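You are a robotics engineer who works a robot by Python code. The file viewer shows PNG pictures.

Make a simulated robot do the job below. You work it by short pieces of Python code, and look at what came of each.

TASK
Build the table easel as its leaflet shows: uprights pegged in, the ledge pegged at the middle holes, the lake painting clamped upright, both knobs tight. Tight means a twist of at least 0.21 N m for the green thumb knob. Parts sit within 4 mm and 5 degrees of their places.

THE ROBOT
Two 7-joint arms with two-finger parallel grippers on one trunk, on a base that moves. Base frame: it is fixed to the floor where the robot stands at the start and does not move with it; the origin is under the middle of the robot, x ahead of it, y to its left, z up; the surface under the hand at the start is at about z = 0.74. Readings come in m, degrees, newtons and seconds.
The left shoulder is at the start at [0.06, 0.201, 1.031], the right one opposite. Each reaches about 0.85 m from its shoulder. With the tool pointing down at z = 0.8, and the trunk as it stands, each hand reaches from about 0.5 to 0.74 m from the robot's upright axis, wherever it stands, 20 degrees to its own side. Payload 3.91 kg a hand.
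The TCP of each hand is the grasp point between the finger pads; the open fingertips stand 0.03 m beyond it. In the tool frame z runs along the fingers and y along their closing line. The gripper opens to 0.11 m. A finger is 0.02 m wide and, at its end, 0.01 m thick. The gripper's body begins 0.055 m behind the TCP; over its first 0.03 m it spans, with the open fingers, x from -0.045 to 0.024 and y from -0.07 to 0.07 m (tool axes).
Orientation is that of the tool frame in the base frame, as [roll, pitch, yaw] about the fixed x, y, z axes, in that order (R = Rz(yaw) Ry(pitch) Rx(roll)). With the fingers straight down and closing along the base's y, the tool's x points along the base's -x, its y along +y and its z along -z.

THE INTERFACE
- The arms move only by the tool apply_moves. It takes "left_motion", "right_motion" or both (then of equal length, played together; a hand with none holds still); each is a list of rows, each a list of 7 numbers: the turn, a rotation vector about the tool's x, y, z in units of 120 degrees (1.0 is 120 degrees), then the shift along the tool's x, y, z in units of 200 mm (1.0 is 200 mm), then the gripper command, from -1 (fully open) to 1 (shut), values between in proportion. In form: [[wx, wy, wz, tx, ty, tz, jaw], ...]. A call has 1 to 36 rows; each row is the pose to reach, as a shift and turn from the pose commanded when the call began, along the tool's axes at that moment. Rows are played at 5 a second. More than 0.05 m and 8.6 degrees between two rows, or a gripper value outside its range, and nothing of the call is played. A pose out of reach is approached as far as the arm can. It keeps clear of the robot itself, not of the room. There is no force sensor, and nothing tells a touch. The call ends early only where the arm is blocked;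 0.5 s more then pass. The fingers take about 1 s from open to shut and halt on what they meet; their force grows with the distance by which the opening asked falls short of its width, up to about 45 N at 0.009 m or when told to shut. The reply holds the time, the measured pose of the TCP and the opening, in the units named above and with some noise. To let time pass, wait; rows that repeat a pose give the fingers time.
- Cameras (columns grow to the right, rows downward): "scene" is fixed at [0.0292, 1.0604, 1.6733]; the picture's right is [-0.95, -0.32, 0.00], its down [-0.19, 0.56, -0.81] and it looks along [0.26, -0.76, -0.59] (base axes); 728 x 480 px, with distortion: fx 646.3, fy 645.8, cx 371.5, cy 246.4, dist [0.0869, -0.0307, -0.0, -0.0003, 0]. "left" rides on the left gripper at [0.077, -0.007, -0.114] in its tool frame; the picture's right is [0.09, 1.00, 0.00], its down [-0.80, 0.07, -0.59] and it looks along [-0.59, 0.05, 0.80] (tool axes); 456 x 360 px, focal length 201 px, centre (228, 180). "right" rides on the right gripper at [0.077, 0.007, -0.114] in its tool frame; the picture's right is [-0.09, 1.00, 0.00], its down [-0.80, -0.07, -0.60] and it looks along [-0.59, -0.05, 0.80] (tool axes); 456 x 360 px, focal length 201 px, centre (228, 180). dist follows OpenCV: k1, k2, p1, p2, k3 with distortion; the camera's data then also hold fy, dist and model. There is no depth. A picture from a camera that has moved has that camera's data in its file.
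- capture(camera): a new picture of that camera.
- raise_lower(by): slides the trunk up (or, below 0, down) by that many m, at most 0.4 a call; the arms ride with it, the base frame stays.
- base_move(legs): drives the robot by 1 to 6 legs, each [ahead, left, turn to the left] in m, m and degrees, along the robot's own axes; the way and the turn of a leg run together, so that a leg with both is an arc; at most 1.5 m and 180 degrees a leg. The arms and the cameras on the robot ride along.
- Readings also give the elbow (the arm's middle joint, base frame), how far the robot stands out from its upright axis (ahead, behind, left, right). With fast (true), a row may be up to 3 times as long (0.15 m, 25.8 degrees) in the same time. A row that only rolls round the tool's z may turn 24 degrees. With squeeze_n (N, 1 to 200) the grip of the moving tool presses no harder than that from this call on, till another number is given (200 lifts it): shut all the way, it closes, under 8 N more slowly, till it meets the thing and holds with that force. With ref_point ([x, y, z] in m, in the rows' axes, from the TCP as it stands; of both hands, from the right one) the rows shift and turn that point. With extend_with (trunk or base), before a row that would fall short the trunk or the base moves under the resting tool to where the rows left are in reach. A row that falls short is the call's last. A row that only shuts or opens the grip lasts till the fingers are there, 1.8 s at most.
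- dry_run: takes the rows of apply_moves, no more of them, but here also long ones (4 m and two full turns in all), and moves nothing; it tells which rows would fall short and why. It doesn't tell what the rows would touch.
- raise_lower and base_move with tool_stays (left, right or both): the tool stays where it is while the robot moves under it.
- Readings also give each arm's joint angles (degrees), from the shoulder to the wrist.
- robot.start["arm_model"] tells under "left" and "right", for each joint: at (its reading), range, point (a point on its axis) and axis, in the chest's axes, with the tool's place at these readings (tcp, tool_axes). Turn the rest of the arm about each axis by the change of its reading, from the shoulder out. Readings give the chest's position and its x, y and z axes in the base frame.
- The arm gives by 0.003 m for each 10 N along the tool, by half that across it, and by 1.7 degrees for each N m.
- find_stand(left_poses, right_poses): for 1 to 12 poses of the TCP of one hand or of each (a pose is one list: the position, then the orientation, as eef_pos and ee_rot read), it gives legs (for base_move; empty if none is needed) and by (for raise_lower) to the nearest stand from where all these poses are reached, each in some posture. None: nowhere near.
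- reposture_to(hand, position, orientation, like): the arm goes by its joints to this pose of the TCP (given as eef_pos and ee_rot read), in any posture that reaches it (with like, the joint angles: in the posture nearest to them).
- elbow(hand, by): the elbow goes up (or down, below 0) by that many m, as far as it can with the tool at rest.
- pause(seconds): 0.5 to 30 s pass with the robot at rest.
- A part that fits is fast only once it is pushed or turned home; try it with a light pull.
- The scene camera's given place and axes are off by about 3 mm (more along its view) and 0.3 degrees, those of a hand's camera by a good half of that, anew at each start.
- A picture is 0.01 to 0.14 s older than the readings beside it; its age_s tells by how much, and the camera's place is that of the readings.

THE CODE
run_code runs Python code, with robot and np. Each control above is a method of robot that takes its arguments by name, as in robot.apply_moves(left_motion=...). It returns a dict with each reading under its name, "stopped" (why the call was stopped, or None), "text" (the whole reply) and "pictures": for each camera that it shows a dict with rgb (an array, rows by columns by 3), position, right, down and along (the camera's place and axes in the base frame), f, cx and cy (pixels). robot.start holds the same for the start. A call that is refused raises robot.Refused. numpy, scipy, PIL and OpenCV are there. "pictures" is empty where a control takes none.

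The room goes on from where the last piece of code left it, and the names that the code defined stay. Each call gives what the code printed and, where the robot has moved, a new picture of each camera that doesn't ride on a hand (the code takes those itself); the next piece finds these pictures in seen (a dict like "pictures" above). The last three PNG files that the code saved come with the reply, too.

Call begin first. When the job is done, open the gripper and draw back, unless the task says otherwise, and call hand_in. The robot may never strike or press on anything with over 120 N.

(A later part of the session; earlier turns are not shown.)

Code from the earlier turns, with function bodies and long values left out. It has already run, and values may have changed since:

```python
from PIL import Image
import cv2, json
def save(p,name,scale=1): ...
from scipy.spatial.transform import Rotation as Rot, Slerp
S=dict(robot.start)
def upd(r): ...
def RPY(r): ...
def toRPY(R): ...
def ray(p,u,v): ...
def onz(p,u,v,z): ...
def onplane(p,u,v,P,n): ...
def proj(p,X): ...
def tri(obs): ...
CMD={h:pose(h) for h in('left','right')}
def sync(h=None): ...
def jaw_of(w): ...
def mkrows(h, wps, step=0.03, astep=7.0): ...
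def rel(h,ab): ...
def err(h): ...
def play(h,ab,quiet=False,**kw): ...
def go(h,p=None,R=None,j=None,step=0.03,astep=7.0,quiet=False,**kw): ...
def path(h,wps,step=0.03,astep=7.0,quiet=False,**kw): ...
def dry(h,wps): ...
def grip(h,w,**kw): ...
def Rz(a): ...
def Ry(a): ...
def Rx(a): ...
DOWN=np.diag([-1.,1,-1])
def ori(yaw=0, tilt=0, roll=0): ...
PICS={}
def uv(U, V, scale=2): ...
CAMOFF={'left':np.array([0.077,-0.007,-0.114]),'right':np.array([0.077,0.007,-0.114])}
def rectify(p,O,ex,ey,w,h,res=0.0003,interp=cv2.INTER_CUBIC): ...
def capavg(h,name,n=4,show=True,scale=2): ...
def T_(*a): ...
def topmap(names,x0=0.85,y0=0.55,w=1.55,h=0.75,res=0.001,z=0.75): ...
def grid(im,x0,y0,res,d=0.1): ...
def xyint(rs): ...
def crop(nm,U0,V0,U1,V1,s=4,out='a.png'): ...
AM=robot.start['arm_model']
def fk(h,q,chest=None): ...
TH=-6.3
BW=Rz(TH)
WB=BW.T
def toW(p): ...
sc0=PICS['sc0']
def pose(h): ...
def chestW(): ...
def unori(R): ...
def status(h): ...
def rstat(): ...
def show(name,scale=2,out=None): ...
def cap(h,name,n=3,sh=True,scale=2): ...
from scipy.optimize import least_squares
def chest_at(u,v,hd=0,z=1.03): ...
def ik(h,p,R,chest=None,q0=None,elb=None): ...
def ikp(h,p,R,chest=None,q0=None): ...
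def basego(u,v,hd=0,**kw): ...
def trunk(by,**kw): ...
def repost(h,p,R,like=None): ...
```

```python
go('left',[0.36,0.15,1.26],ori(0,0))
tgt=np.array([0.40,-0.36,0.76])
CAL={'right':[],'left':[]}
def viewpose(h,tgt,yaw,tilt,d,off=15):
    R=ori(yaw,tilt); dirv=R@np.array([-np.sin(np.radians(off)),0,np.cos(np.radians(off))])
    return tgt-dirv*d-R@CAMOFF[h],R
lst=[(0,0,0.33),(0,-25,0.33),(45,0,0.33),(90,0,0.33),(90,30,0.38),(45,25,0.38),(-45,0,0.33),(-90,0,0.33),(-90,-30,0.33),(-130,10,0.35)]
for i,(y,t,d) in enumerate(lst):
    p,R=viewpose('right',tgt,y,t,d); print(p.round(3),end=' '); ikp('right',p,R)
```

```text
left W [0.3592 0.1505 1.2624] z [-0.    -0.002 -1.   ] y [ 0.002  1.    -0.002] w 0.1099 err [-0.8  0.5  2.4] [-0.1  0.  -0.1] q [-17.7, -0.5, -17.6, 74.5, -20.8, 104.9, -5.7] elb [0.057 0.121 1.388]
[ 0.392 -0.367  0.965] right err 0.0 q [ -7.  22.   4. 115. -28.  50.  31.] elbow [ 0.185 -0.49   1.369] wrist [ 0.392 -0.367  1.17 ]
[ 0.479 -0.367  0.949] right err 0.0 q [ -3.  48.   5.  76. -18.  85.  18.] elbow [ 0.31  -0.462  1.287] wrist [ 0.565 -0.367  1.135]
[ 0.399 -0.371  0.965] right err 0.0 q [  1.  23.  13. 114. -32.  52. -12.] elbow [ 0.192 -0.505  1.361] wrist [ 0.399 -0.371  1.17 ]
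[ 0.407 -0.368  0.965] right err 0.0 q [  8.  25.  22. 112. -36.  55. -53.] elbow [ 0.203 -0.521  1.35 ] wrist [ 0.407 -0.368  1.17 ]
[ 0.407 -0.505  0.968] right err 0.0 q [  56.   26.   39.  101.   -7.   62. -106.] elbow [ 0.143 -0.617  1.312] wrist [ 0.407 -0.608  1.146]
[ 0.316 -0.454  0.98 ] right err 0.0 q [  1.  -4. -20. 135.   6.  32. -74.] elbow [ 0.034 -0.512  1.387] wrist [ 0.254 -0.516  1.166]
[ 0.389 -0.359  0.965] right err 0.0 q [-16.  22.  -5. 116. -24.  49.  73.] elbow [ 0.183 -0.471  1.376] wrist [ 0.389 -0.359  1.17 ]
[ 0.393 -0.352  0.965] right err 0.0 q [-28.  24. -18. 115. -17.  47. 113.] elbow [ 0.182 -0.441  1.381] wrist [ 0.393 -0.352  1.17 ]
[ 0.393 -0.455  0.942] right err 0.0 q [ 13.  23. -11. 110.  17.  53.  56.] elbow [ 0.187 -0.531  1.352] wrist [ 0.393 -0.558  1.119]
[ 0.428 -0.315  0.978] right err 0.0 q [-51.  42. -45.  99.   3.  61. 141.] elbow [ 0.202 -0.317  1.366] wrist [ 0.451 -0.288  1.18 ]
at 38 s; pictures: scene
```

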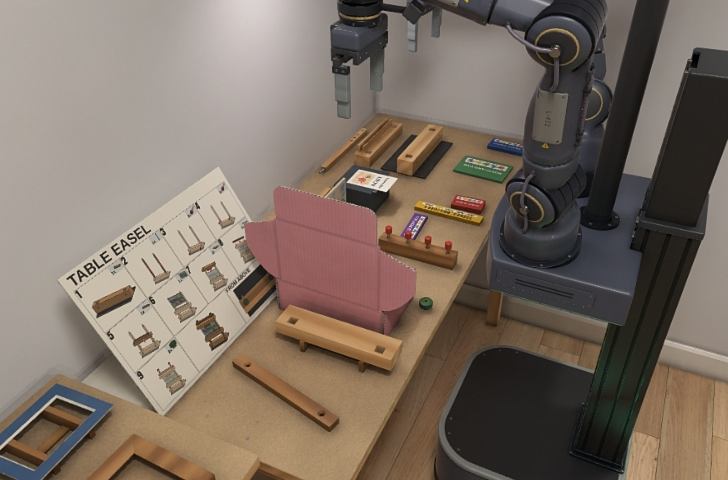

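```python
tgt=np.array([0.42,-0.33,0.76])
lst=[(0,0,0.33),(0,-25,0.33),(45,0,0.33),(90,0,0.31),(90,30,0.36),(45,25,0.36),(0,25,0.36),(-45,0,0.31),(-90,0,0.33),(-90,-30,0.33),(-120,10,0.33),(-60,25,0.36)]
for i,(y,t,d) in enumerate(lst):
    p,R=viewpose('right',tgt,y,t,d)
    if not go('right',p,R,quiet=True): break
    upd(robot.pause(seconds=0.5)); status('right')
    cap('right','CR%d'%i,n=3,sh=False); CAL['right'].append('CR%d'%i)
def sheet(names,out,cols=3,scale=1.0):
    W_,H_=int(456*scale),int(360*scale); rows=(len(names)+cols-1)//cols
    im=Image.new('RGB',(W_*cols,H_*rows))
    for i,n in enumerate(names): im.paste(Image.fromarray(PICS[n]['rgb']).rotate(180).resize((W_,H_),Image.BICUBIC),((i%cols)*W_,(i//cols)*H_))
    im.save(out)
sheet(CAL['right'],'a.png')
```

```text
right W [ 0.4138 -0.3367  0.9644] z [-0.002 -0.003 -1.   ] y [-0.002  1.    -0.003] w 0.1101 err [ 2.3  0.3 -0.4] [-0.2  0.1  0.1] q [-10.6, 26.6, 4.9, 110.6, -28.0, 52.0, 34.4] elb [ 0.209 -0.476  1.362]
right W [ 0.4987 -0.3384  0.948 ] z [-0.426 -0.001 -0.905] y [-0.002  1.     0.   ] w 0.1101 err [-0.2 -1.4 -1.1] [-0.   0.2  0.1] q [-5.4, 52.0, 5.6, 70.3, -17.8, 87.3, 20.0] elb [ 0.327 -0.447  1.269]
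right W [ 0.4186 -0.3431  0.9649] z [-0.001 -0.004 -1.   ] y [-0.706  0.708 -0.002] w 0.1101 err [-0.4 -2.2  0.1] [-0.2  0.1 -0.1] q [-2.5, 27.4, 14.2, 109.5, -32.6, 54.3, -7.5] elb [ 0.216 -0.496  1.355]
right W [ 0.4272 -0.332   0.945 ] z [-0.004 -0.003 -1.   ] y [-1.     0.005  0.003] w 0.1101 err [ 0.2  1.2 -0.4] [-0.2  0.2 -0.3] q [4.4, 32.7, 23.4, 108.4, -40.0, 54.9, -45.9] elb [ 0.243 -0.509  1.331]
right W [ 0.4262 -0.4616  0.9574] z [ 0.004  0.498 -0.867] y [-1.     0.006 -0.002] w 0.1101 err [-0.8 -0.7  3.1] [-0.1 -0.1 -0.3] q [48.4, 28.6, 37.0, 102.9, -8.6, 56.1, -99.3] elb [ 0.172 -0.614  1.306]
right W [ 0.3444 -0.4162  0.9663] z [ 0.304  0.298 -0.905] y [-0.707  0.707 -0.005] w 0.1101 err [-0.4 -1.1  1.3] [-0.1 -0.3 -0. ] q [43.5, 3.7, 32.6, 135.2, -0.8, 23.8, -58.6] elb [ 0.077 -0.529  1.379]
right W [ 0.3067 -0.3372  0.9647] z [ 0.427 -0.005 -0.904] y [ 0.002  1.    -0.005] w 0.1101 err [ 0.1 -0.2 -0.3] [-0.3 -0.3 -0.1] q [7.3, 8.8, 37.6, 146.8, -73.8, 35.8, 90.8] elb [ 0.114 -0.518  1.38 ]
right W [ 0.4126 -0.3322  0.9449] z [-0.001 -0.006 -1.   ] y [ 0.708  0.706 -0.005] w 0.1101 err [-0.1  0.4 -0.5] [-0.4  0.1 -0.1] q [11.3, 33.1, 32.6, 111.5, -45.3, 56.7, 94.4] elb [ 0.244 -0.531  1.323]
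right W [ 0.4115 -0.3214  0.9642] z [-0.002 -0.003 -1.   ] y [ 1.     0.003 -0.002] w 0.1101 err [-1.5  0.2 -0.6] [-0.2  0.1  0.2] q [4.4, 29.9, 26.7, 110.3, -38.9, 57.1, 135.9] elb [ 0.23  -0.51   1.339]
right W [ 0.4108 -0.427   0.9412] z [-0.003  0.503 -0.864] y [ 1.     0.003 -0.002] w 0.1101 err [-2.2 -1.9 -0.3] [0.2 0.1 0.2] q [47.6, 29.5, 39.2, 109.1, -11.0, 49.8, 85.5] elb [ 0.171 -0.615  1.302]
right W [ 0.4365 -0.2888  0.9575] z [-0.088 -0.15  -0.985] y [ 0.867 -0.499 -0.002] w 0.1101 err [ 0.7 -0.3 -2.7] [0.  0.1 0.1] q [-10.7, 39.4, 15.9, 98.2, -36.7, 67.1, 167.5] elb [ 0.272 -0.448  1.328]
right W [ 0.3584 -0.2359  0.965 ] z [ 0.21  -0.369 -0.906] y [ 0.866  0.5   -0.003] w 0.1101 err [ 1.2 -0.6  0. ] [-0.2  0.1  0. ] q [-26.0, 39.8, 23.3, 113.5, -55.6, 71.0, 144.8] elb [ 0.258 -0.396  1.345]
at 67 s; pictures: scene, a.png
```

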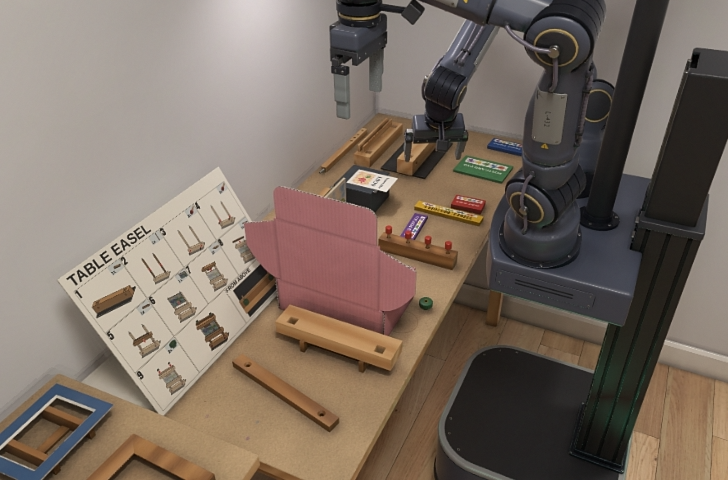

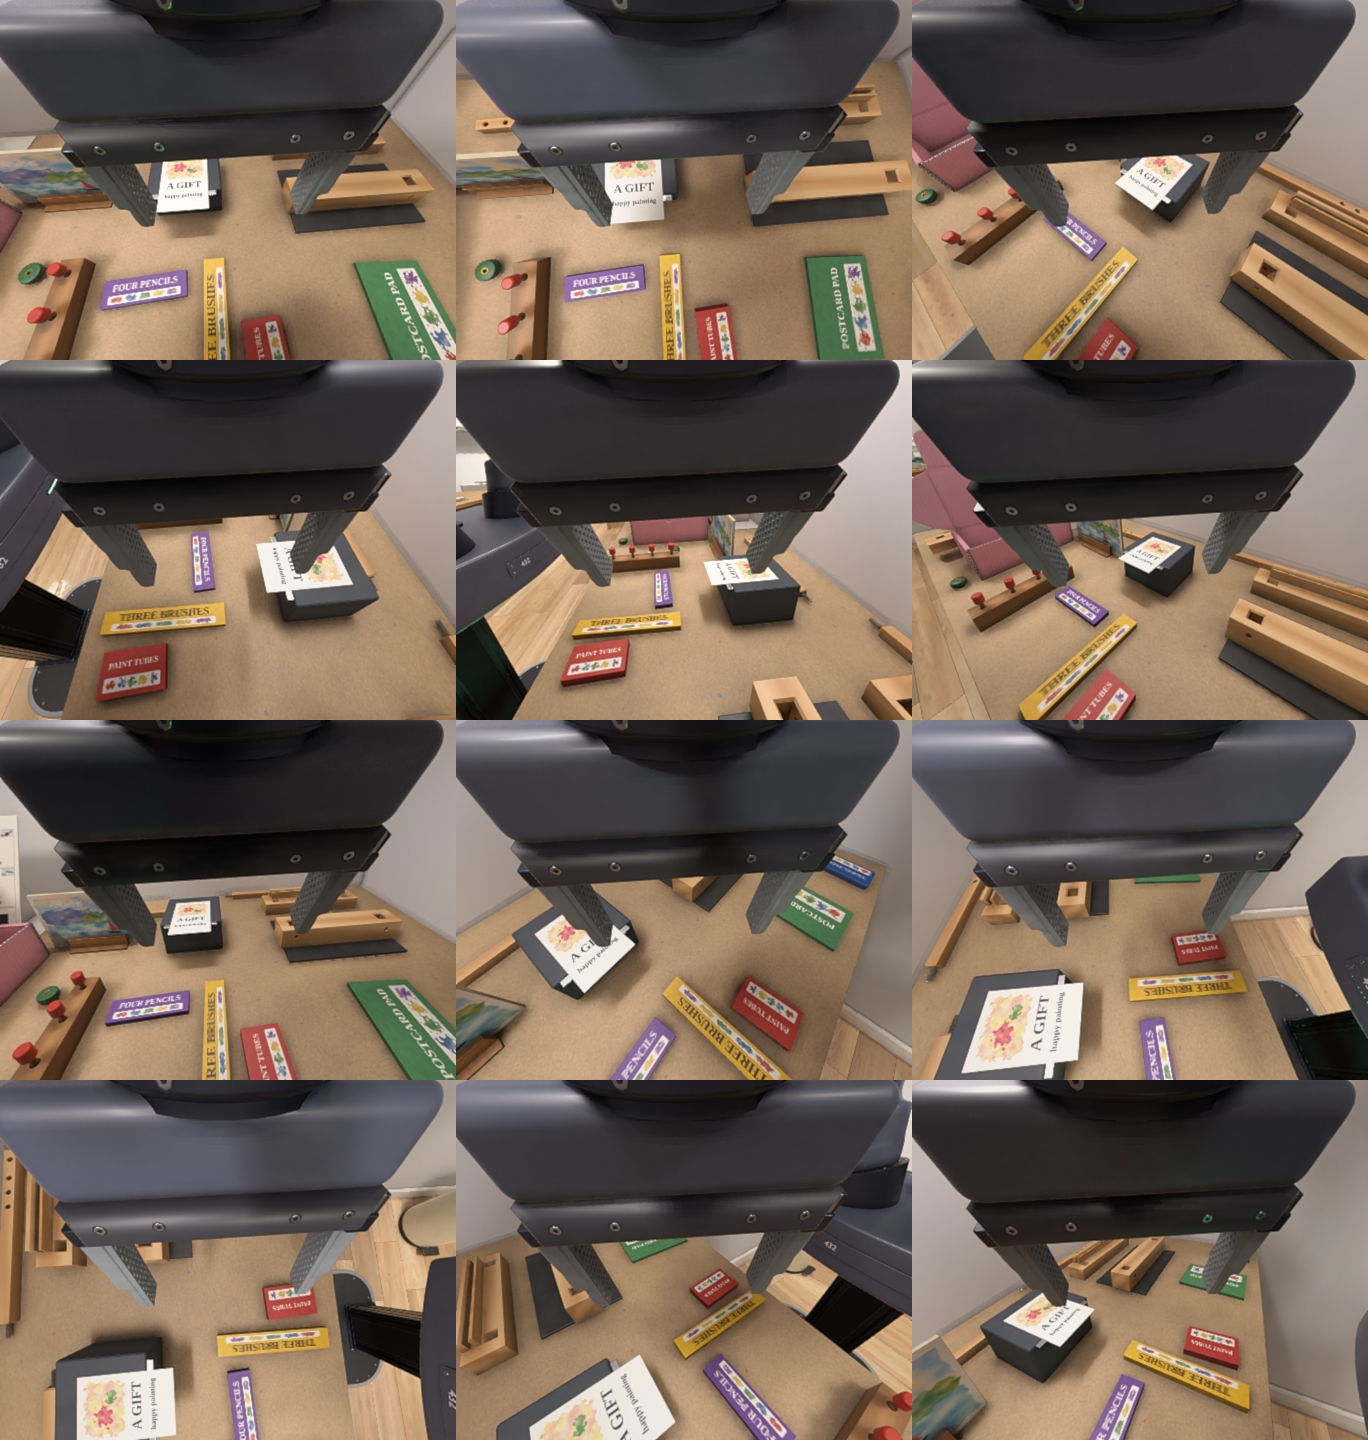

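```python
go('right',[0.40,-0.40,1.10],ori(0,0))
go('right',[0.36,-0.60,1.15],ori(0,0))
go('left',[0.42,-0.1,1.2],ori(0,0))
tgt=np.array([0.42,-0.26,0.76])
lst=[(0,0,0.33),(0,-25,0.33),(-45,0,0.33),(-90,0,0.33),(-90,30,0.38),(-45,25,0.38),(0,20,0.36),(45,0,0.33),(90,0,0.33),(90,-30,0.35),(60,15,0.36)]
for i,(y,t,d) in enumerate(lst):
    p,R=viewpose('left',tgt,y,t,d)
    if not go('left',p,R,quiet=True): break
    upd(robot.pause(seconds=0.5)); status('left')
    cap('left','CL%d'%i,n=3,sh=False); CAL['left'].append('CL%d'%i)
sheet(CAL['left'],'a.png')
```

```text
right W [ 0.3997 -0.4021  1.0983] z [-0.002  0.003 -1.   ] y [0.    1.    0.003] w 0.1101 err [-0.3 -2.1 -1.7] [ 0.2  0.1 -0. ] q [17.2, 11.2, 34.6, 101.7, -26.0, 76.8, 25.1] elb [ 0.122 -0.531  1.375]
right W [ 0.3577 -0.5983  1.1488] z [-0.002  0.    -1.   ] y [ 0.003  1.    -0.   ] w 0.1101 err [-2.3  1.7 -1.2] [ 0.   0.1 -0.2] q [35.5, -0.5, 18.3, 90.8, -19.1, 83.8, -15.8] elb [ 0.059 -0.513  1.384]
left W [ 0.4213 -0.1006  1.2007] z [-0.     0.003 -1.   ] y [-0.002  1.     0.003] w 0.1099 err [ 1.3 -0.6  0.7] [0.2 0.  0.1] q [-33.5, 19.0, -3.7, 78.2, -16.3, 93.0, 30.3] elb [0.152 0.057 1.389]
left W [ 0.4089 -0.2506  0.968 ] z [-0.     0.003 -1.   ] y [-0.002  1.     0.003] w 0.1099 err [-2.7  2.4  3.2] [0.2 0.  0.1] q [-39.9, 44.3, -2.4, 93.8, -17.1, 55.8, 49.2] elb [ 0.24  -0.056  1.351]
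left W [ 0.4976 -0.2513  0.9501] z [-0.423  0.004 -0.906] y [0.    1.    0.005] w 0.1099 err [-1.3  1.7  1. ] [ 0.3  0.  -0. ] q [-26.0, 68.0, 2.0, 50.9, -6.9, 92.4, 33.2] elb [ 0.341 -0.081  1.238]
left W [ 0.4178 -0.25    0.9671] z [ 0.  0. -1.] y [0.705 0.71  0.   ] w 0.1099 err [-1.2 -0.9  2.3] [ 0.  -0.   0.2] q [-32.2, 45.1, 7.6, 92.6, -25.0, 58.0, 9.4] elb [ 0.262 -0.033  1.336]
left W [ 0.4269 -0.2508  0.9657] z [-0.003 -0.    -1.   ] y [ 1.     0.003 -0.003] w 0.1099 err [-0.1  0.8  0.9] [-0.   0.2  0.2] q [-25.1, 47.3, 17.5, 90.4, -32.5, 61.6, -31.0] elb [ 0.283 -0.018  1.322]
left W [ 0.4276 -0.1168  0.9722] z [-0.002 -0.498 -0.867] y [ 1.     0.002 -0.003] w 0.1099 err [ 0.6 -1.8  3.7] [0.1 0.2 0.1] q [19.9, 32.2, 34.7, 109.4, -11.9, 42.1, -71.0] elb [0.224 0.16  1.314]
left W [ 0.3355 -0.1662  0.9844] z [ 0.302 -0.297 -0.906] y [0.706 0.708 0.003] w 0.1099 err [-0.2 -0.4  4.1] [ 0.1 -0.2  0.1] q [-33.6, 16.0, -1.0, 133.5, -33.2, 19.5, 14.9] elb [0.139 0.067 1.394]
left W [ 0.3243 -0.2534  0.9764] z [ 0.342  0.004 -0.94 ] y [0.002 1.    0.005] w 0.1099 err [-0.6 -0.4  2.3] [ 0.3 -0.  -0.1] q [-68.2, 35.1, -16.2, 117.6, -32.0, 37.0, 77.9] elb [ 0.131 -0.072  1.39 ]
left W [ 0.4107 -0.26    0.9639] z [-0.001 -0.001 -1.   ] y [-0.706  0.708  0.   ] w 0.1099 err [ 1.6  1.  -0.9] [-0.1  0.1 -0.1] q [-49.7, 46.5, -15.3, 92.6, -5.6, 54.4, 86.5] elb [ 0.216 -0.094  1.351]
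left W [ 0.4133 -0.2674  0.9647] z [ 0.002  0.002 -1.   ] y [-1.     0.002 -0.002] w 0.1099 err [ 0.3  1.1 -0.1] [ 0.1 -0.1 -0.1] q [-57.5, 49.7, -26.6, 91.0, 4.9, 55.1, 124.0] elb [ 0.199 -0.125  1.35 ]
left W [ 0.4125 -0.1594  0.9618] z [-0.002 -0.495 -0.869] y [-1.    -0.002  0.003] w 0.1099 err [-0.5  0.3  1. ] [0.3 0.2 0.1] q [-21.6, 30.8, -10.4, 111.8, 24.2, 38.5, 83.5] elb [0.219 0.046 1.362]
left W [ 0.3774 -0.322   0.9836] z [ 0.128  0.225 -0.966] y [-0.866  0.5    0.002] w 0.1099 err [1.5 0.4 2. ] [0.  0.1 0. ] q [-67.8, 55.2, -23.1, 83.7, -8.5, 65.0, 114.0] elb [ 0.163 -0.171  1.337]
at 101 s; pictures: scene, a.png
```

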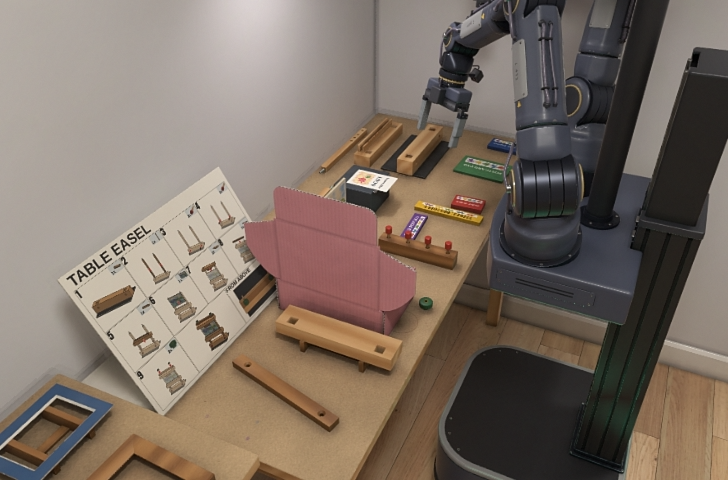

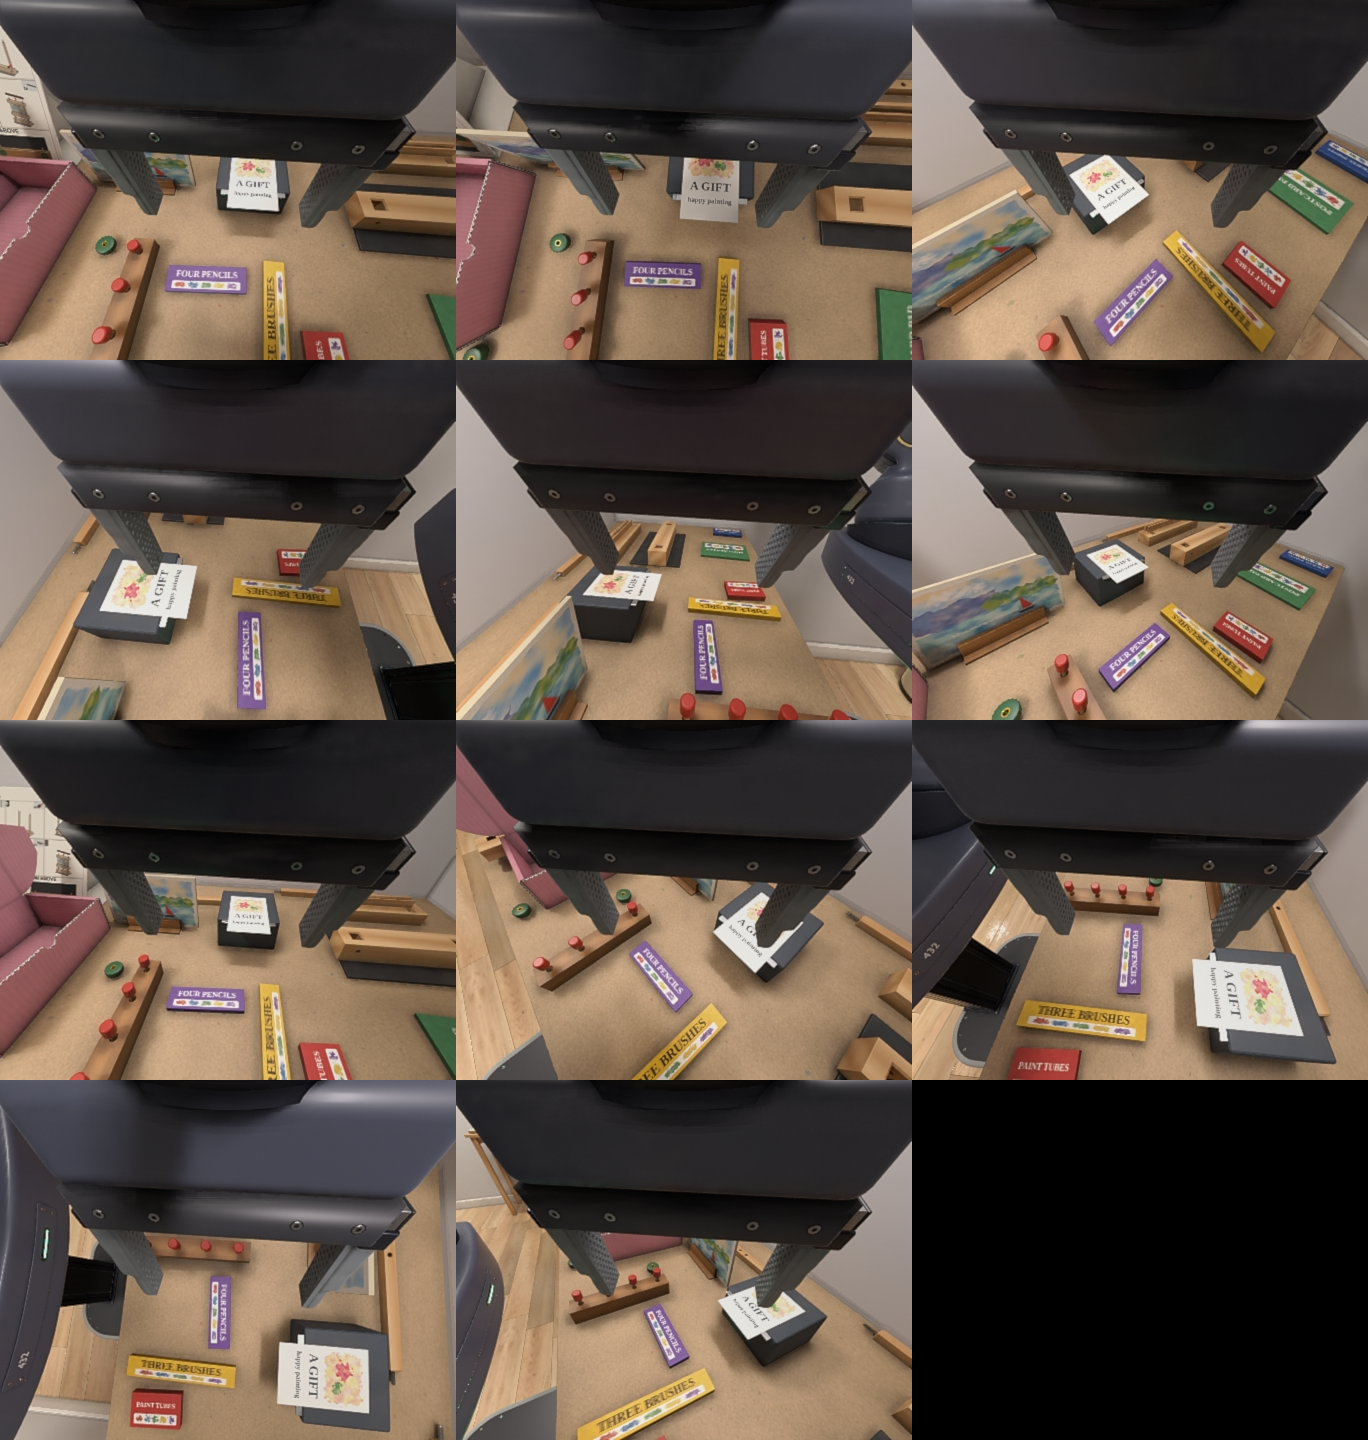

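```python
go('left',[0.40,-0.12,1.12],ori(0,0))
EU=np.array([1.,0,0]);EV=np.array([0,1.,0]);EZ=np.array([0,0,1.])
def top(nm,u0,v0,w,h,z,res=0.0005,g=0.05):
    # picture's up is +u, its right is -v ; (u0,v0) is the top-left corner
    p=PICS[nm] if isinstance(nm,str) else nm
    im=rectify(p,np.array([u0,v0,z]),-EV,-EU,w,h,res)
    return grid(im,u0,v0,res,g) if g else im
Image.fromarray(top('CL1',0.6,0.0,0.65,0.4,0.753)).save('a.png')
Image.fromarray(np.hstack([top('CR8',0.65,-0.18,0.25,0.45,0.815),top('CL9',0.65,-0.18,0.25,0.45,0.757)])).save('b.png')
Image.fromarray(top('CR1',0.6,-0.05,0.65,0.4,0.75)).save('c.png')
```

```text
left W [ 0.4012 -0.12    1.1238] z [ 0.     0.002 -1.   ] y [0.    1.    0.002] w 0.1099 err [ 1.2 -0.   3.8] [ 0.1  0.  -0. ] q [-41.8, 19.2, -13.5, 93.6, -13.5, 77.8, 32.5] elb [0.142 0.044 1.397]
at 104 s; pictures: scene, a.png, b.png, c.png
```

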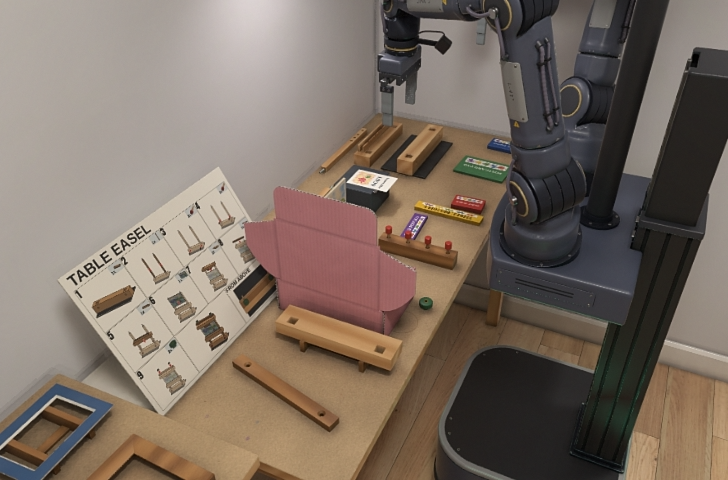

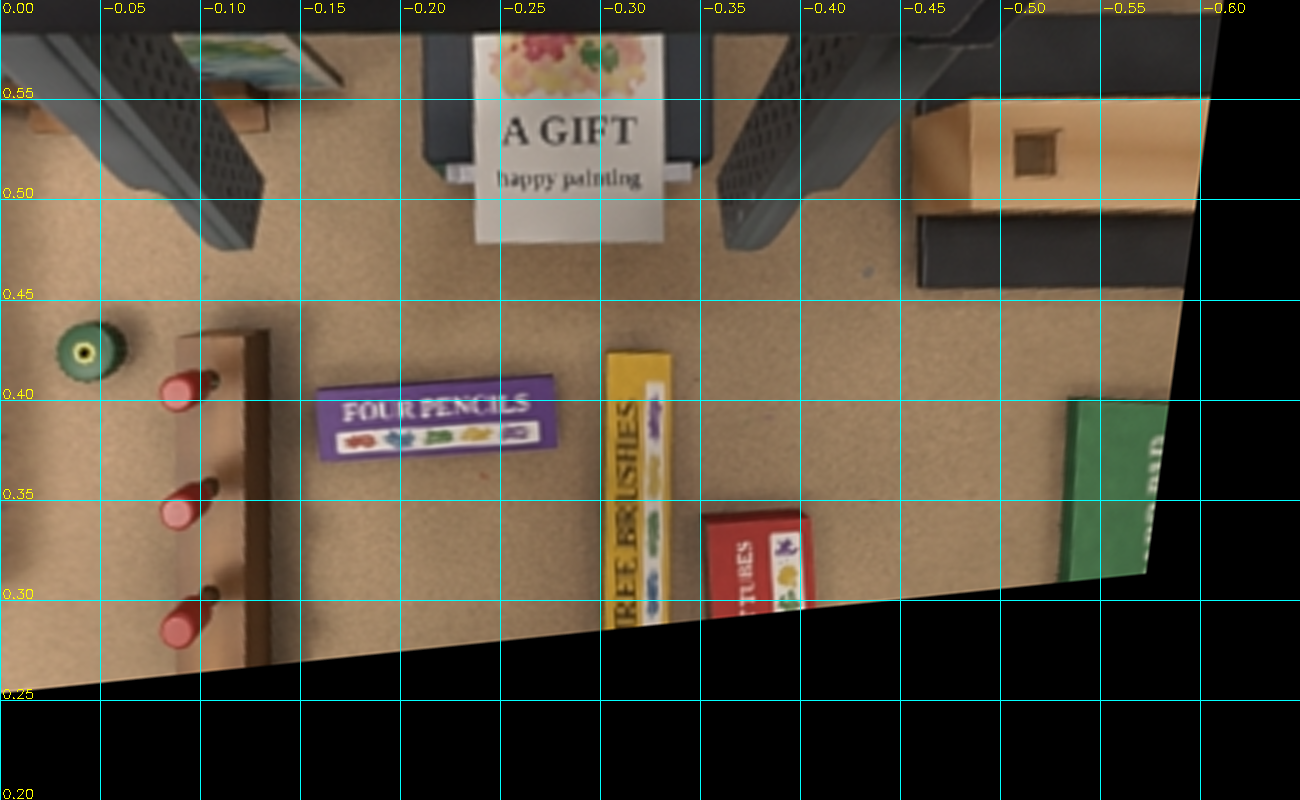

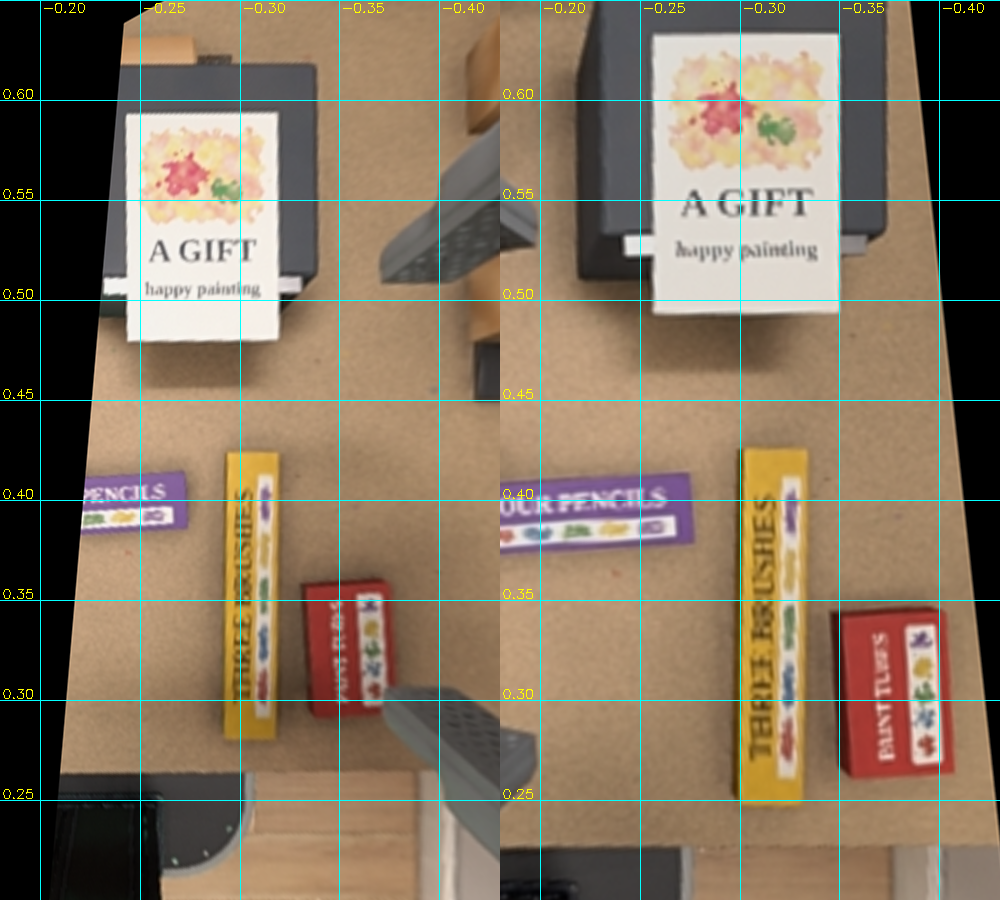

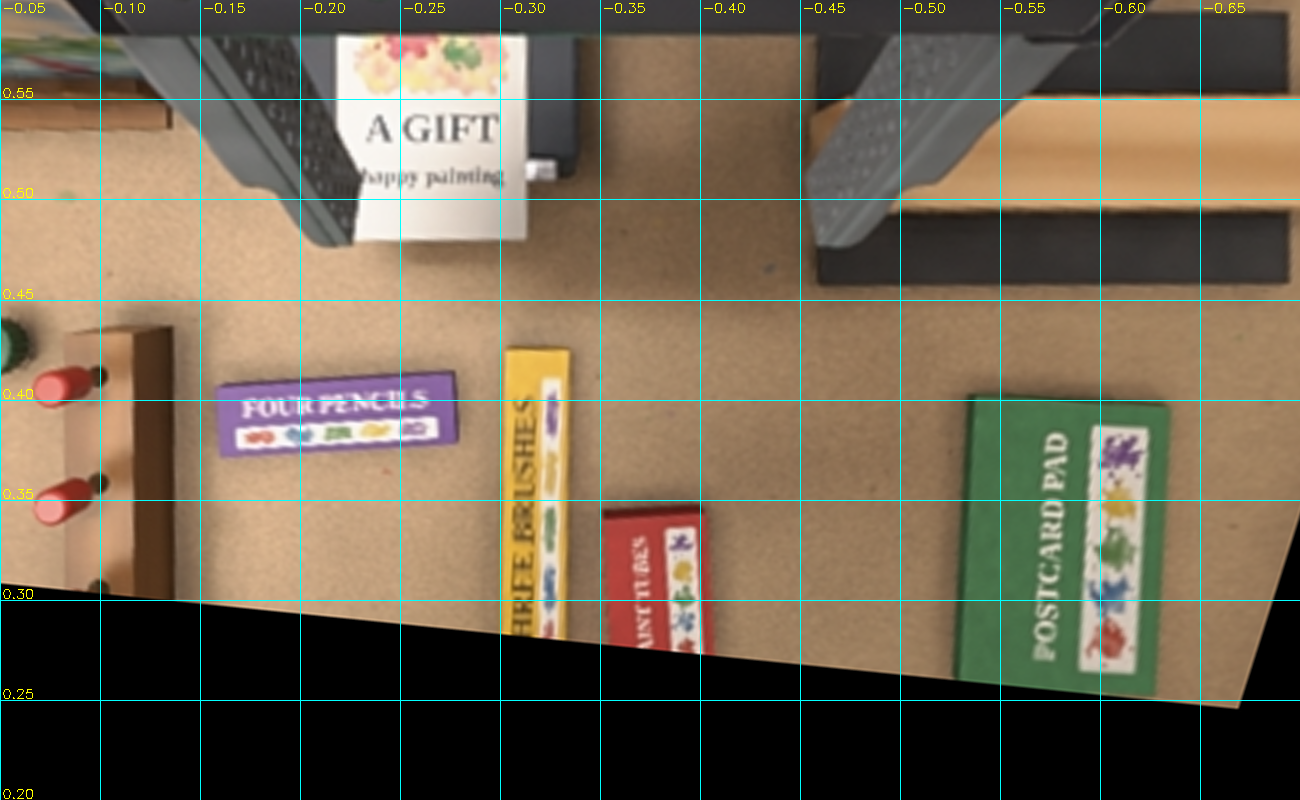

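```python
PATCH=[(0.389,-0.182,0.752,'CL1'),(0.390,-0.215,0.752,'CL1'),(0.392,-0.252,0.752,'CL1'),(0.403,-0.319,0.752,'CL9'),(0.36,-0.318,0.752,'CL9'),(0.315,-0.317,0.752,'CL9'),(0.275,-0.317,0.752,'CL9'),
(0.325,-0.378,0.76,'CL9'),(0.285,-0.38,0.76,'CL9'),(0.562,-0.272,0.815,'CR8'),(0.555,-0.296,0.815,'CR8'),(0.517,-0.265,0.815,'CR8'),(0.517,-0.297,0.815,'CR8'),
(0.372,-0.585,0.75,'CR1'),(0.37,-0.612,0.75,'CR1'),(0.33,-0.605,0.75,'CR1'),(0.285,-0.58,0.75,'CR1'),(0.283,-0.605,0.75,'CR1')]
def patch(p,X,hw,res=0.0004):
    return rectify(p,np.array(X)+np.array([hw,hw,0]),-EV,-EU,2*hw-1e-9,2*hw-1e-9,res).astype(np.float32)
def match(p,X,tpl,hw=0.012,sr=0.008,res=0.0004):
    q=proj(p,[X])[0]
    if not(12<q[0]<444 and 12<q[1]<205): return None
    im=patch(p,X,hw+sr,res); c=cv2.matchTemplate(im,tpl,cv2.TM_CCOEFF_NORMED)
    _,mx,_,(j,i)=cv2.minMaxLoc(c)
    if mx<0.85 or i in(0,c.shape[0]-1) or j in(0,c.shape[1]-1): return None
    dj=0.5*(c[i,j-1]-c[i,j+1])/(c[i,j-1]-2*c[i,j]+c[i,j+1]); di=0.5*(c[i-1,j]-c[i+1,j])/(c[i-1,j]-2*c[i,j]+c[i+1,j])
    Y=np.array(X)+np.array([sr-(i+di)*res,sr-(j+dj)*res,0]); return proj(p,[Y])[0],mx
OBS=[]
names=CAL['right']+CAL['left']
for k,(u,v,z,ref) in enumerate(PATCH):
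    tpl=patch(PICS[ref],[u,v,z],0.012)
    for n in names:
        m=match(PICS[n],[u,v,z],tpl)
        if m is not None: OBS.append((n,k,m[0]))
print(len(OBS),{n:sum(1 for o in OBS if o[0]==n) for n in names})
def corr(p,c):
    A=np.array([p['right'],p['down'],p['along']]).T
    q=dict(p); q['position']=p['position']+A@c[:3]; A2=A@Rot.from_rotvec(c[3:6]).as_matrix()
    q['right'],q['down'],q['along']=A2.T; return q
def resid(x,pp=False):
    cs={'right':x[:6],'left':x[6:12]}; X=x[12:12+3*len(PATCH)].reshape(-1,3)
    P={n:corr(PICS[n],cs[PICS[n]['cam']]) for n in names}
    r=np.array([proj(P[n],[X[k]])[0]-q for n,k,q in OBS])
    if pp: return r
    return np.concatenate([r.ravel(),x[[0,1,2,6,7,8]]/0.003*0.3,x[[3,4,5,9,10,11]]/0.005*0.3,(X-np.array([p[:3] for p in PATCH])).ravel()*5])
x0=np.concatenate([np.zeros(12),np.array([p[:3] for p in PATCH]).ravel()])
s=least_squares(resid,x0,loss='soft_l1',f_scale=0.4,x_scale=0.001)
print('right',s.x[:3]*1000,np.degrees(s.x[3:6]));print('left',s.x[6:9]*1000,np.degrees(s.x[9:12]))
r=resid(s.x,True); print('rms',np.sqrt((r**2).mean()),np.median(np.abs(r)))
for n in names:
    m=[i for i,o in enumerate(OBS) if o[0]==n]
    if m: print(n,len(m),np.median(r[m],0).round(2),r[m].std(0).round(2))
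print(s.x[12:].reshape(-1,3))
```

```text
239 {'CR0': 13, 'CR1': 14, 'CR2': 9, 'CR3': 9, 'CR4': 7, 'CR5': 9, 'CR6': 11, 'CR7': 10, 'CR8': 11, 'CR9': 12, 'CR10': 9, 'CR11': 10, 'CL0': 9, 'CL1': 9, 'CL2': 16, 'CL3': 11, 'CL4': 9, 'CL5': 12, 'CL6': 11, 'CL7': 6, 'CL8': 11, 'CL9': 13, 'CL10': 8}
right [-2.717   3.9944 -7.2854] [ 0.2238 -0.0254  0.0354]
left [-1.7833  1.0982 -4.2266] [-0.2348  0.4106  0.1058]
rms 0.4430391282462329 0.26734477001772206
CR0 13 [-0.74  0.18] [0.18 0.17]
CR1 14 [ 0.15 -0.36] [0.09 0.23]
CR2 9 [-0.05  0.24] [0.13 0.26]
CR3 9 [-0.07  0.48] [0.11 0.2 ]
CR4 7 [-0.73 -0.42] [0.13 0.08]
CR5 9 [0.13 0.05] [0.13 0.21]
CR6 11 [-0.02 -0.82] [0.09 0.27]
CR7 10 [-0.64  0.05] [0.29 0.13]
CR8 11 [0.65 0.13] [0.29 0.06]
CR9 12 [0.36 0.04] [0.2 0.1]
CR10 9 [-0.15  0.17] [0.15 0.07]
CR11 10 [ 0.39 -0.22] [0.19 0.07]
CL0 9 [-0.09 -0.46] [0.09 0.12]
CL1 9 [-0.35  0.32] [0.11 0.2 ]
CL2 16 [-0.18 -0.17] [0.11 0.22]
CL3 11 [-0.04 -0.11] [0.19 0.16]
CL4 9 [-0.37  0.36] [0.13 0.2 ]
CL5 12 [0.52 0.43] [0.27 0.13]
CL6 11 [1.01 0.  ] [0.23 0.07]
CL7 6 [-0.32 -0.07] [0.13 0.15]
CL8 11 [-0.32  1.31] [0.15 0.16]
CL9 13 [ 0.33 -0.22] [0.13 0.08]
CL10 8 [ 0.3  -0.39] [0.26 0.09]
[[ 0.3896 -0.1803  0.7495]
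 [ 0.3906 -0.2138  0.7495]
 [ 0.3925 -0.2516  0.7499]
 [ 0.4014 -0.3191  0.7519]
 [ 0.3578 -0.3181  0.7521]
 [ 0.3124 -0.3174  0.7521]
 [ 0.2715 -0.3176  0.7519]
 [ 0.3211 -0.3826  0.7543]
 [ 0.2794 -0.3848  0.7541]
 [ 0.5644 -0.2706  0.8162]
 [ 0.5572 -0.2951  0.8162]
 [ 0.5183 -0.2633  0.8167]
 [ 0.5184 -0.2962  0.8164]
 [ 0.3694 -0.5947  0.7485]
 [ 0.3673 -0.6224  0.7486]
 [ 0.3262 -0.6155  0.7483]
 [ 0.2799 -0.5898  0.7483]
 [ 0.278  -0.6153  0.7486]]
at 104 s; pictures: none, as the robot has not moved
```

```python
ch_now=chestW()
for n in names:
    p=PICS[n]; p['chest']=ch_now
def jinfo(p):
    if 'J' not in p:
        h=p['cam']; pp,R,pts,axs=fk(h,p['q'],p['chest'])
        # gravity torque proxies
        coms=[(3,(pts[1]+pts[3])/2,3.0),(4,pts[3],1.5),(5,(pts[3]+pts[5])/2,2.0),(6,pts[5],1.0),(7,pts[5]+0.5*(pp-pts[5]),1.3)]
        tau=np.array([sum(axs[i]@np.cross(c-pts[i],[0,0,-9.8*m]) for k,c,m in coms if k>i) for i in range(7)])
        p['J']=(pts,axs,tau)
    return p['J']
def corr2(p,c,dq,kc):
    pts,axs,tau=jinfo(p); d=dq+kc*tau
    w=(axs*d[:,None]).sum(0); t=sum(np.cross(axs[i]*d[i],p['position']-pts[i]) for i in range(7))
    A=Rot.from_rotvec(w).as_matrix()@np.array([p['right'],p['down'],p['along']]).T
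    q=dict(p); q['position']=p['position']+t+A@c[:3]; A2=A@Rot.from_rotvec(c[3:6]).as_matrix()
    q['right'],q['down'],q['along']=A2.T; return q
NP=len(PATCH)
def unpack(x): return {'right':(x[:6],x[12:19],x[26:33]),'left':(x[6:12],x[19:26],x[26:33])},x[33:].reshape(-1,3)
def resid2(x,pp=False,kw=1):
    cs,X=unpack(x); P={n:corr2(PICS[n],*cs[PICS[n]['cam']]) for n in names}
    r=np.array([proj(P[n],[X[k]])[0]-q for n,k,q in OBS])
    if pp: return r
    return np.concatenate([r.ravel(),x[[0,1,2,6,7,8]]/0.0015*0.7,x[[3,4,5,9,10,11]]/0.003*0.7,x[12:26]/0.004*0.7,x[26:33]/(0.0003*kw)*0.7,(X-np.array([p[:3] for p in PATCH])).ravel()*5])
for kw in(1e-3,1):
    x0=np.concatenate([np.zeros(33),np.array([p[:3] for p in PATCH]).ravel()])
    s=least_squares(resid2,x0,loss='soft_l1',f_scale=1.0,x_scale=0.001,kwargs=dict(kw=kw),max_nfev=25)
    print('right',s.x[:3]*1000,np.degrees(s.x[3:6]),np.degrees(s.x[12:19]));print('left',s.x[6:9]*1000,np.degrees(s.x[9:12]),np.degrees(s.x[19:26]),'k',np.degrees(s.x[26:33]))
    r=resid2(s.x,True); print('rms',np.sqrt((r**2).mean()),np.median(np.abs(r)))
    print([(n,np.median(r[[i for i,o in enumerate(OBS) if o[0]==n]],0).round(1).tolist()) for n in names])
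    print(s.x[33:].reshape(-1,3)[[0,3,6,9,13]])
```

```text
right [-1.8031  1.5103 -3.2769] [ 0.088  -0.1121 -0.1012] [ 0.0255  0.0134  0.1387  0.1119 -0.0521 -0.1143 -0.0646]
left [-1.1084  0.4778  0.6815] [-0.0844  0.27    0.041 ] [ 0.1487  0.0931  0.0696 -0.0472  0.1035  0.1223  0.2019] k [-0.  0. -0. -0.  0. -0.  0.]
rms 0.39490830961343293 0.2506749727333428
[('CR0', [-0.6, 0.2]), ('CR1', [0.3, -0.5]), ('CR2', [0.1, 0.3]), ('CR3', [0.0, 0.5]), ('CR4', [-0.4, -0.4]), ('CR5', [0.3, 0.2]), ('CR6', [-0.1, -0.4]), ('CR7', [-0.8, 0.0]), ('CR8', [0.6, 0.1]), ('CR9', [0.1, 0.1]), ('CR10', [-0.2, 0.2]), ('CR11', [0.5, -0.1]), ('CL0', [-0.3, -0.5]), ('CL1', [-0.2, 0.3]), ('CL2', [-0.1, -0.1]), ('CL3', [0.2, -0.1]), ('CL4', [-0.2, -0.1]), ('CL5', [0.4, 0.6]), ('CL6', [0.3, -0.1]), ('CL7', [-0.5, -0.2]), ('CL8', [-0.5, 0.9]), ('CL9', [0.4, -0.1]), ('CL10', [0.1, -0.6])]
[[ 0.3887 -0.1815  0.7496]
 [ 0.4012 -0.3181  0.7518]
 [ 0.273  -0.3176  0.7518]
 [ 0.5616 -0.2693  0.815 ]
 [ 0.371  -0.5909  0.7478]]
right [-1.7295  1.6733 -3.1657] [ 0.1043 -0.1251 -0.0834] [ 0.0423  0.0197  0.1201  0.1306 -0.0751 -0.1224 -0.029 ]
left [-0.9715  0.521   0.7091] [-0.0674  0.2545  0.0253] [ 0.2628  0.0495  0.1078 -0.0041  0.0546  0.1079  0.2224] k [-0.0101  0.0037 -0.002  -0.0039  0.0048 -0.0025  0.    ]
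rms 0.3903945216214488 0.25176729888049465
[('CR0', [-0.6, 0.1]), ('CR1', [0.2, -0.5]), ('CR2', [0.1, 0.3]), ('CR3', [-0.0, 0.5]), ('CR4', [-0.5, -0.4]), ('CR5', [0.4, 0.2]), ('CR6', [-0.0, -0.4]), ('CR7', [-0.9, 0.1]), ('CR8', [0.6, 0.1]), ('CR9', [0.1, 0.0]), ('CR10', [-0.3, 0.2]), ('CR11', [0.5, -0.1]), ('CL0', [-0.3, -0.4]), ('CL1', [-0.2, 0.4]), ('CL2', [-0.1, -0.1]), ('CL3', [0.2, -0.1]), ('CL4', [-0.2, -0.0]), ('CL5', [0.3, 0.6]), ('CL6', [0.3, -0.1]), ('CL7', [-0.5, -0.2]), ('CL8', [-0.4, 0.8]), ('CL9', [0.3, -0.1]), ('CL10', [0.1, -0.6])]
[[ 0.3886 -0.1814  0.7497]
 [ 0.4011 -0.3179  0.7519]
 [ 0.273  -0.3173  0.7518]
 [ 0.5613 -0.2691  0.8149]
 [ 0.371  -0.5908  0.7474]]
at 104 s; pictures: none, as the robot has not moved
```

```python
def toolcam(p):
    # same picture with the camera given in the tool frame
    t,R=p['tool']; q=dict(p); q['position']=R.T@(p['position']-t)
    for k in('right','down','along'): q[k]=R.T@p[k]
    return q
go('right',[0.42,-0.55,1.12],ori(0,30))
go('left',[0.44,-0.12,1.12],ori(0,30))
for h in('right','left'):
    for w in(0.11,0.06,0.02,0.0):
        grip(h,w,quiet=True); upd(robot.pause(seconds=0.6)); p=cap(h,'F%s%d'%(h[0],w*1000),n=4,sh=False); print(h,w,p['w'],toolcam(p)['position'],toolcam(p)['along'],toolcam(p)['right'])
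    grip(h,0.11,quiet=True)
def zoom(p,U0,V0,U1,V1,s,lines=None,pts=None,gain=1.0):
    # U,V in flipped 1x pixels (scene: unflipped)
    if isinstance(p,str): p=PICS[p]
    fl=p.get('cam')!='scene' and p['rgb'].shape[1]==456
    a=p['rgb'][::-1,::-1] if fl else p['rgb']
    a=np.clip(a.astype(float)*gain,0,255).astype(np.uint8)
    im=np.array(Image.fromarray(a).crop((U0,V0,U1,V1)).resize(((U1-U0)*s,(V1-V0)*s),Image.BICUBIC))
    def px(X):
        q=proj(p,X)
        if fl: q=np.array([456,360])-q
        return (q-[U0,V0])*s-0.5
    for ln in (lines or []):
        col=(0,255,0)
        if isinstance(ln,tuple): ln,col=ln
        q=px(ln); cv2.polylines(im,[np.round(np.clip(q,-1e4,1e4)*16).astype(np.int32)],False,col,1,cv2.LINE_AA,4)
    for X in (pts or []):
        q=px([X])[0]; cv2.drawMarker(im,(int(round(q[0])),int(round(q[1]))),(0,255,255),cv2.MARKER_CROSS,9,1)
    for U in range((U0+9)//10*10,U1,10):
        cv2.line(im,((U-U0)*s,0),((U-U0)*s,5),(255,255,0),1)
        if U%20==0 or s>5: cv2.putText(im,str(U),((U-U0)*s+2,14),0,0.35,(255,255,0),1)
    for V in range((V0+9)//10*10,V1,10):
        cv2.line(im,(0,(V-V0)*s),(5,(V-V0)*s),(255,255,0),1)
        if V%20==0 or s>5: cv2.putText(im,str(V),(6,(V-V0)*s+4),0,0.35,(255,255,0),1)
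    return im
def sv(im,name='a.png'): Image.fromarray(im).save(name)
def finglines(w):
    L=[]
    for sg in(1,-1):
        y=sg*w/2; L.append(np.array([[0.01,y,-0.03],[0.01,y,0.03],[-0.01,y,0.03],[-0.01,y,-0.03]]))
        L.append(np.array([[0.01,y,0.03],[0.01,y+sg*0.01,0.03],[0.01,y+sg*0.01,0.0]]))
    return L
for h,o in(('r','a.png'),('l','b.png')):
    sv(np.vstack([zoom(toolcam(PICS['F%s%d'%(h,w)]),110,160,346,235,6,finglines(PICS['F%s%d'%(h,w)]['w']),gain=1.4) for w in(110,60,20)]),o)
```

```text
right W [ 0.4199 -0.5503  1.1204] z [ 0.503 -0.003 -0.864] y [0.005 1.    0.   ] w 0.1101 err [-0.1 -0.3  0.4] [-0.  -0.2 -0.3] q [33.3, -7.5, 17.3, 109.9, -9.8, 43.0, -15.3] elb [ 0.022 -0.49   1.392]
left W [ 0.4419 -0.1198  1.122 ] z [ 0.5    0.004 -0.866] y [-0.006  1.     0.002] w 0.1099 err [1.9 0.2 2. ] [0.1 0.  0.3] q [-49.2, 12.6, -16.1, 108.1, -38.3, 50.0, 51.2] elb [0.108 0.064 1.399]
right 0.11 0.1101 [ 0.0776  0.0055 -0.1141] [-0.5935 -0.0527  0.8031] [-0.0889  0.9961 -0.0003]
right 0.06 0.0603 [ 0.077   0.0058 -0.1145] [-0.5919 -0.0535  0.8042] [-0.0897  0.9959  0.    ]
right 0.02 0.0203 [ 0.0771  0.0058 -0.1144] [-0.5924 -0.0532  0.8039] [-0.09    0.9959 -0.0005]
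right 0.0 0.0 [ 0.0784  0.0071 -0.113 ] [-0.5914 -0.0546  0.8046] [-0.0897  0.9959  0.0016]
left 0.11 0.1099 [ 0.079  -0.0066 -0.115 ] [-0.5928  0.052   0.8036] [ 0.0863  0.9963 -0.0007]
left 0.06 0.0598 [ 0.0773 -0.0073 -0.1166] [-0.5923  0.0518  0.804 ] [0.0874 0.9962 0.0001]
left 0.02 0.0199 [ 0.0776 -0.0066 -0.116 ] [-0.5915  0.0519  0.8046] [ 0.0872  0.9963 -0.0004]
left 0.0 0.0 [ 0.0771 -0.0055 -0.114 ] [-0.5925  0.0508  0.8039] [0.0868 0.9962 0.001 ]
at 123 s; pictures: scene, a.png, b.png
```

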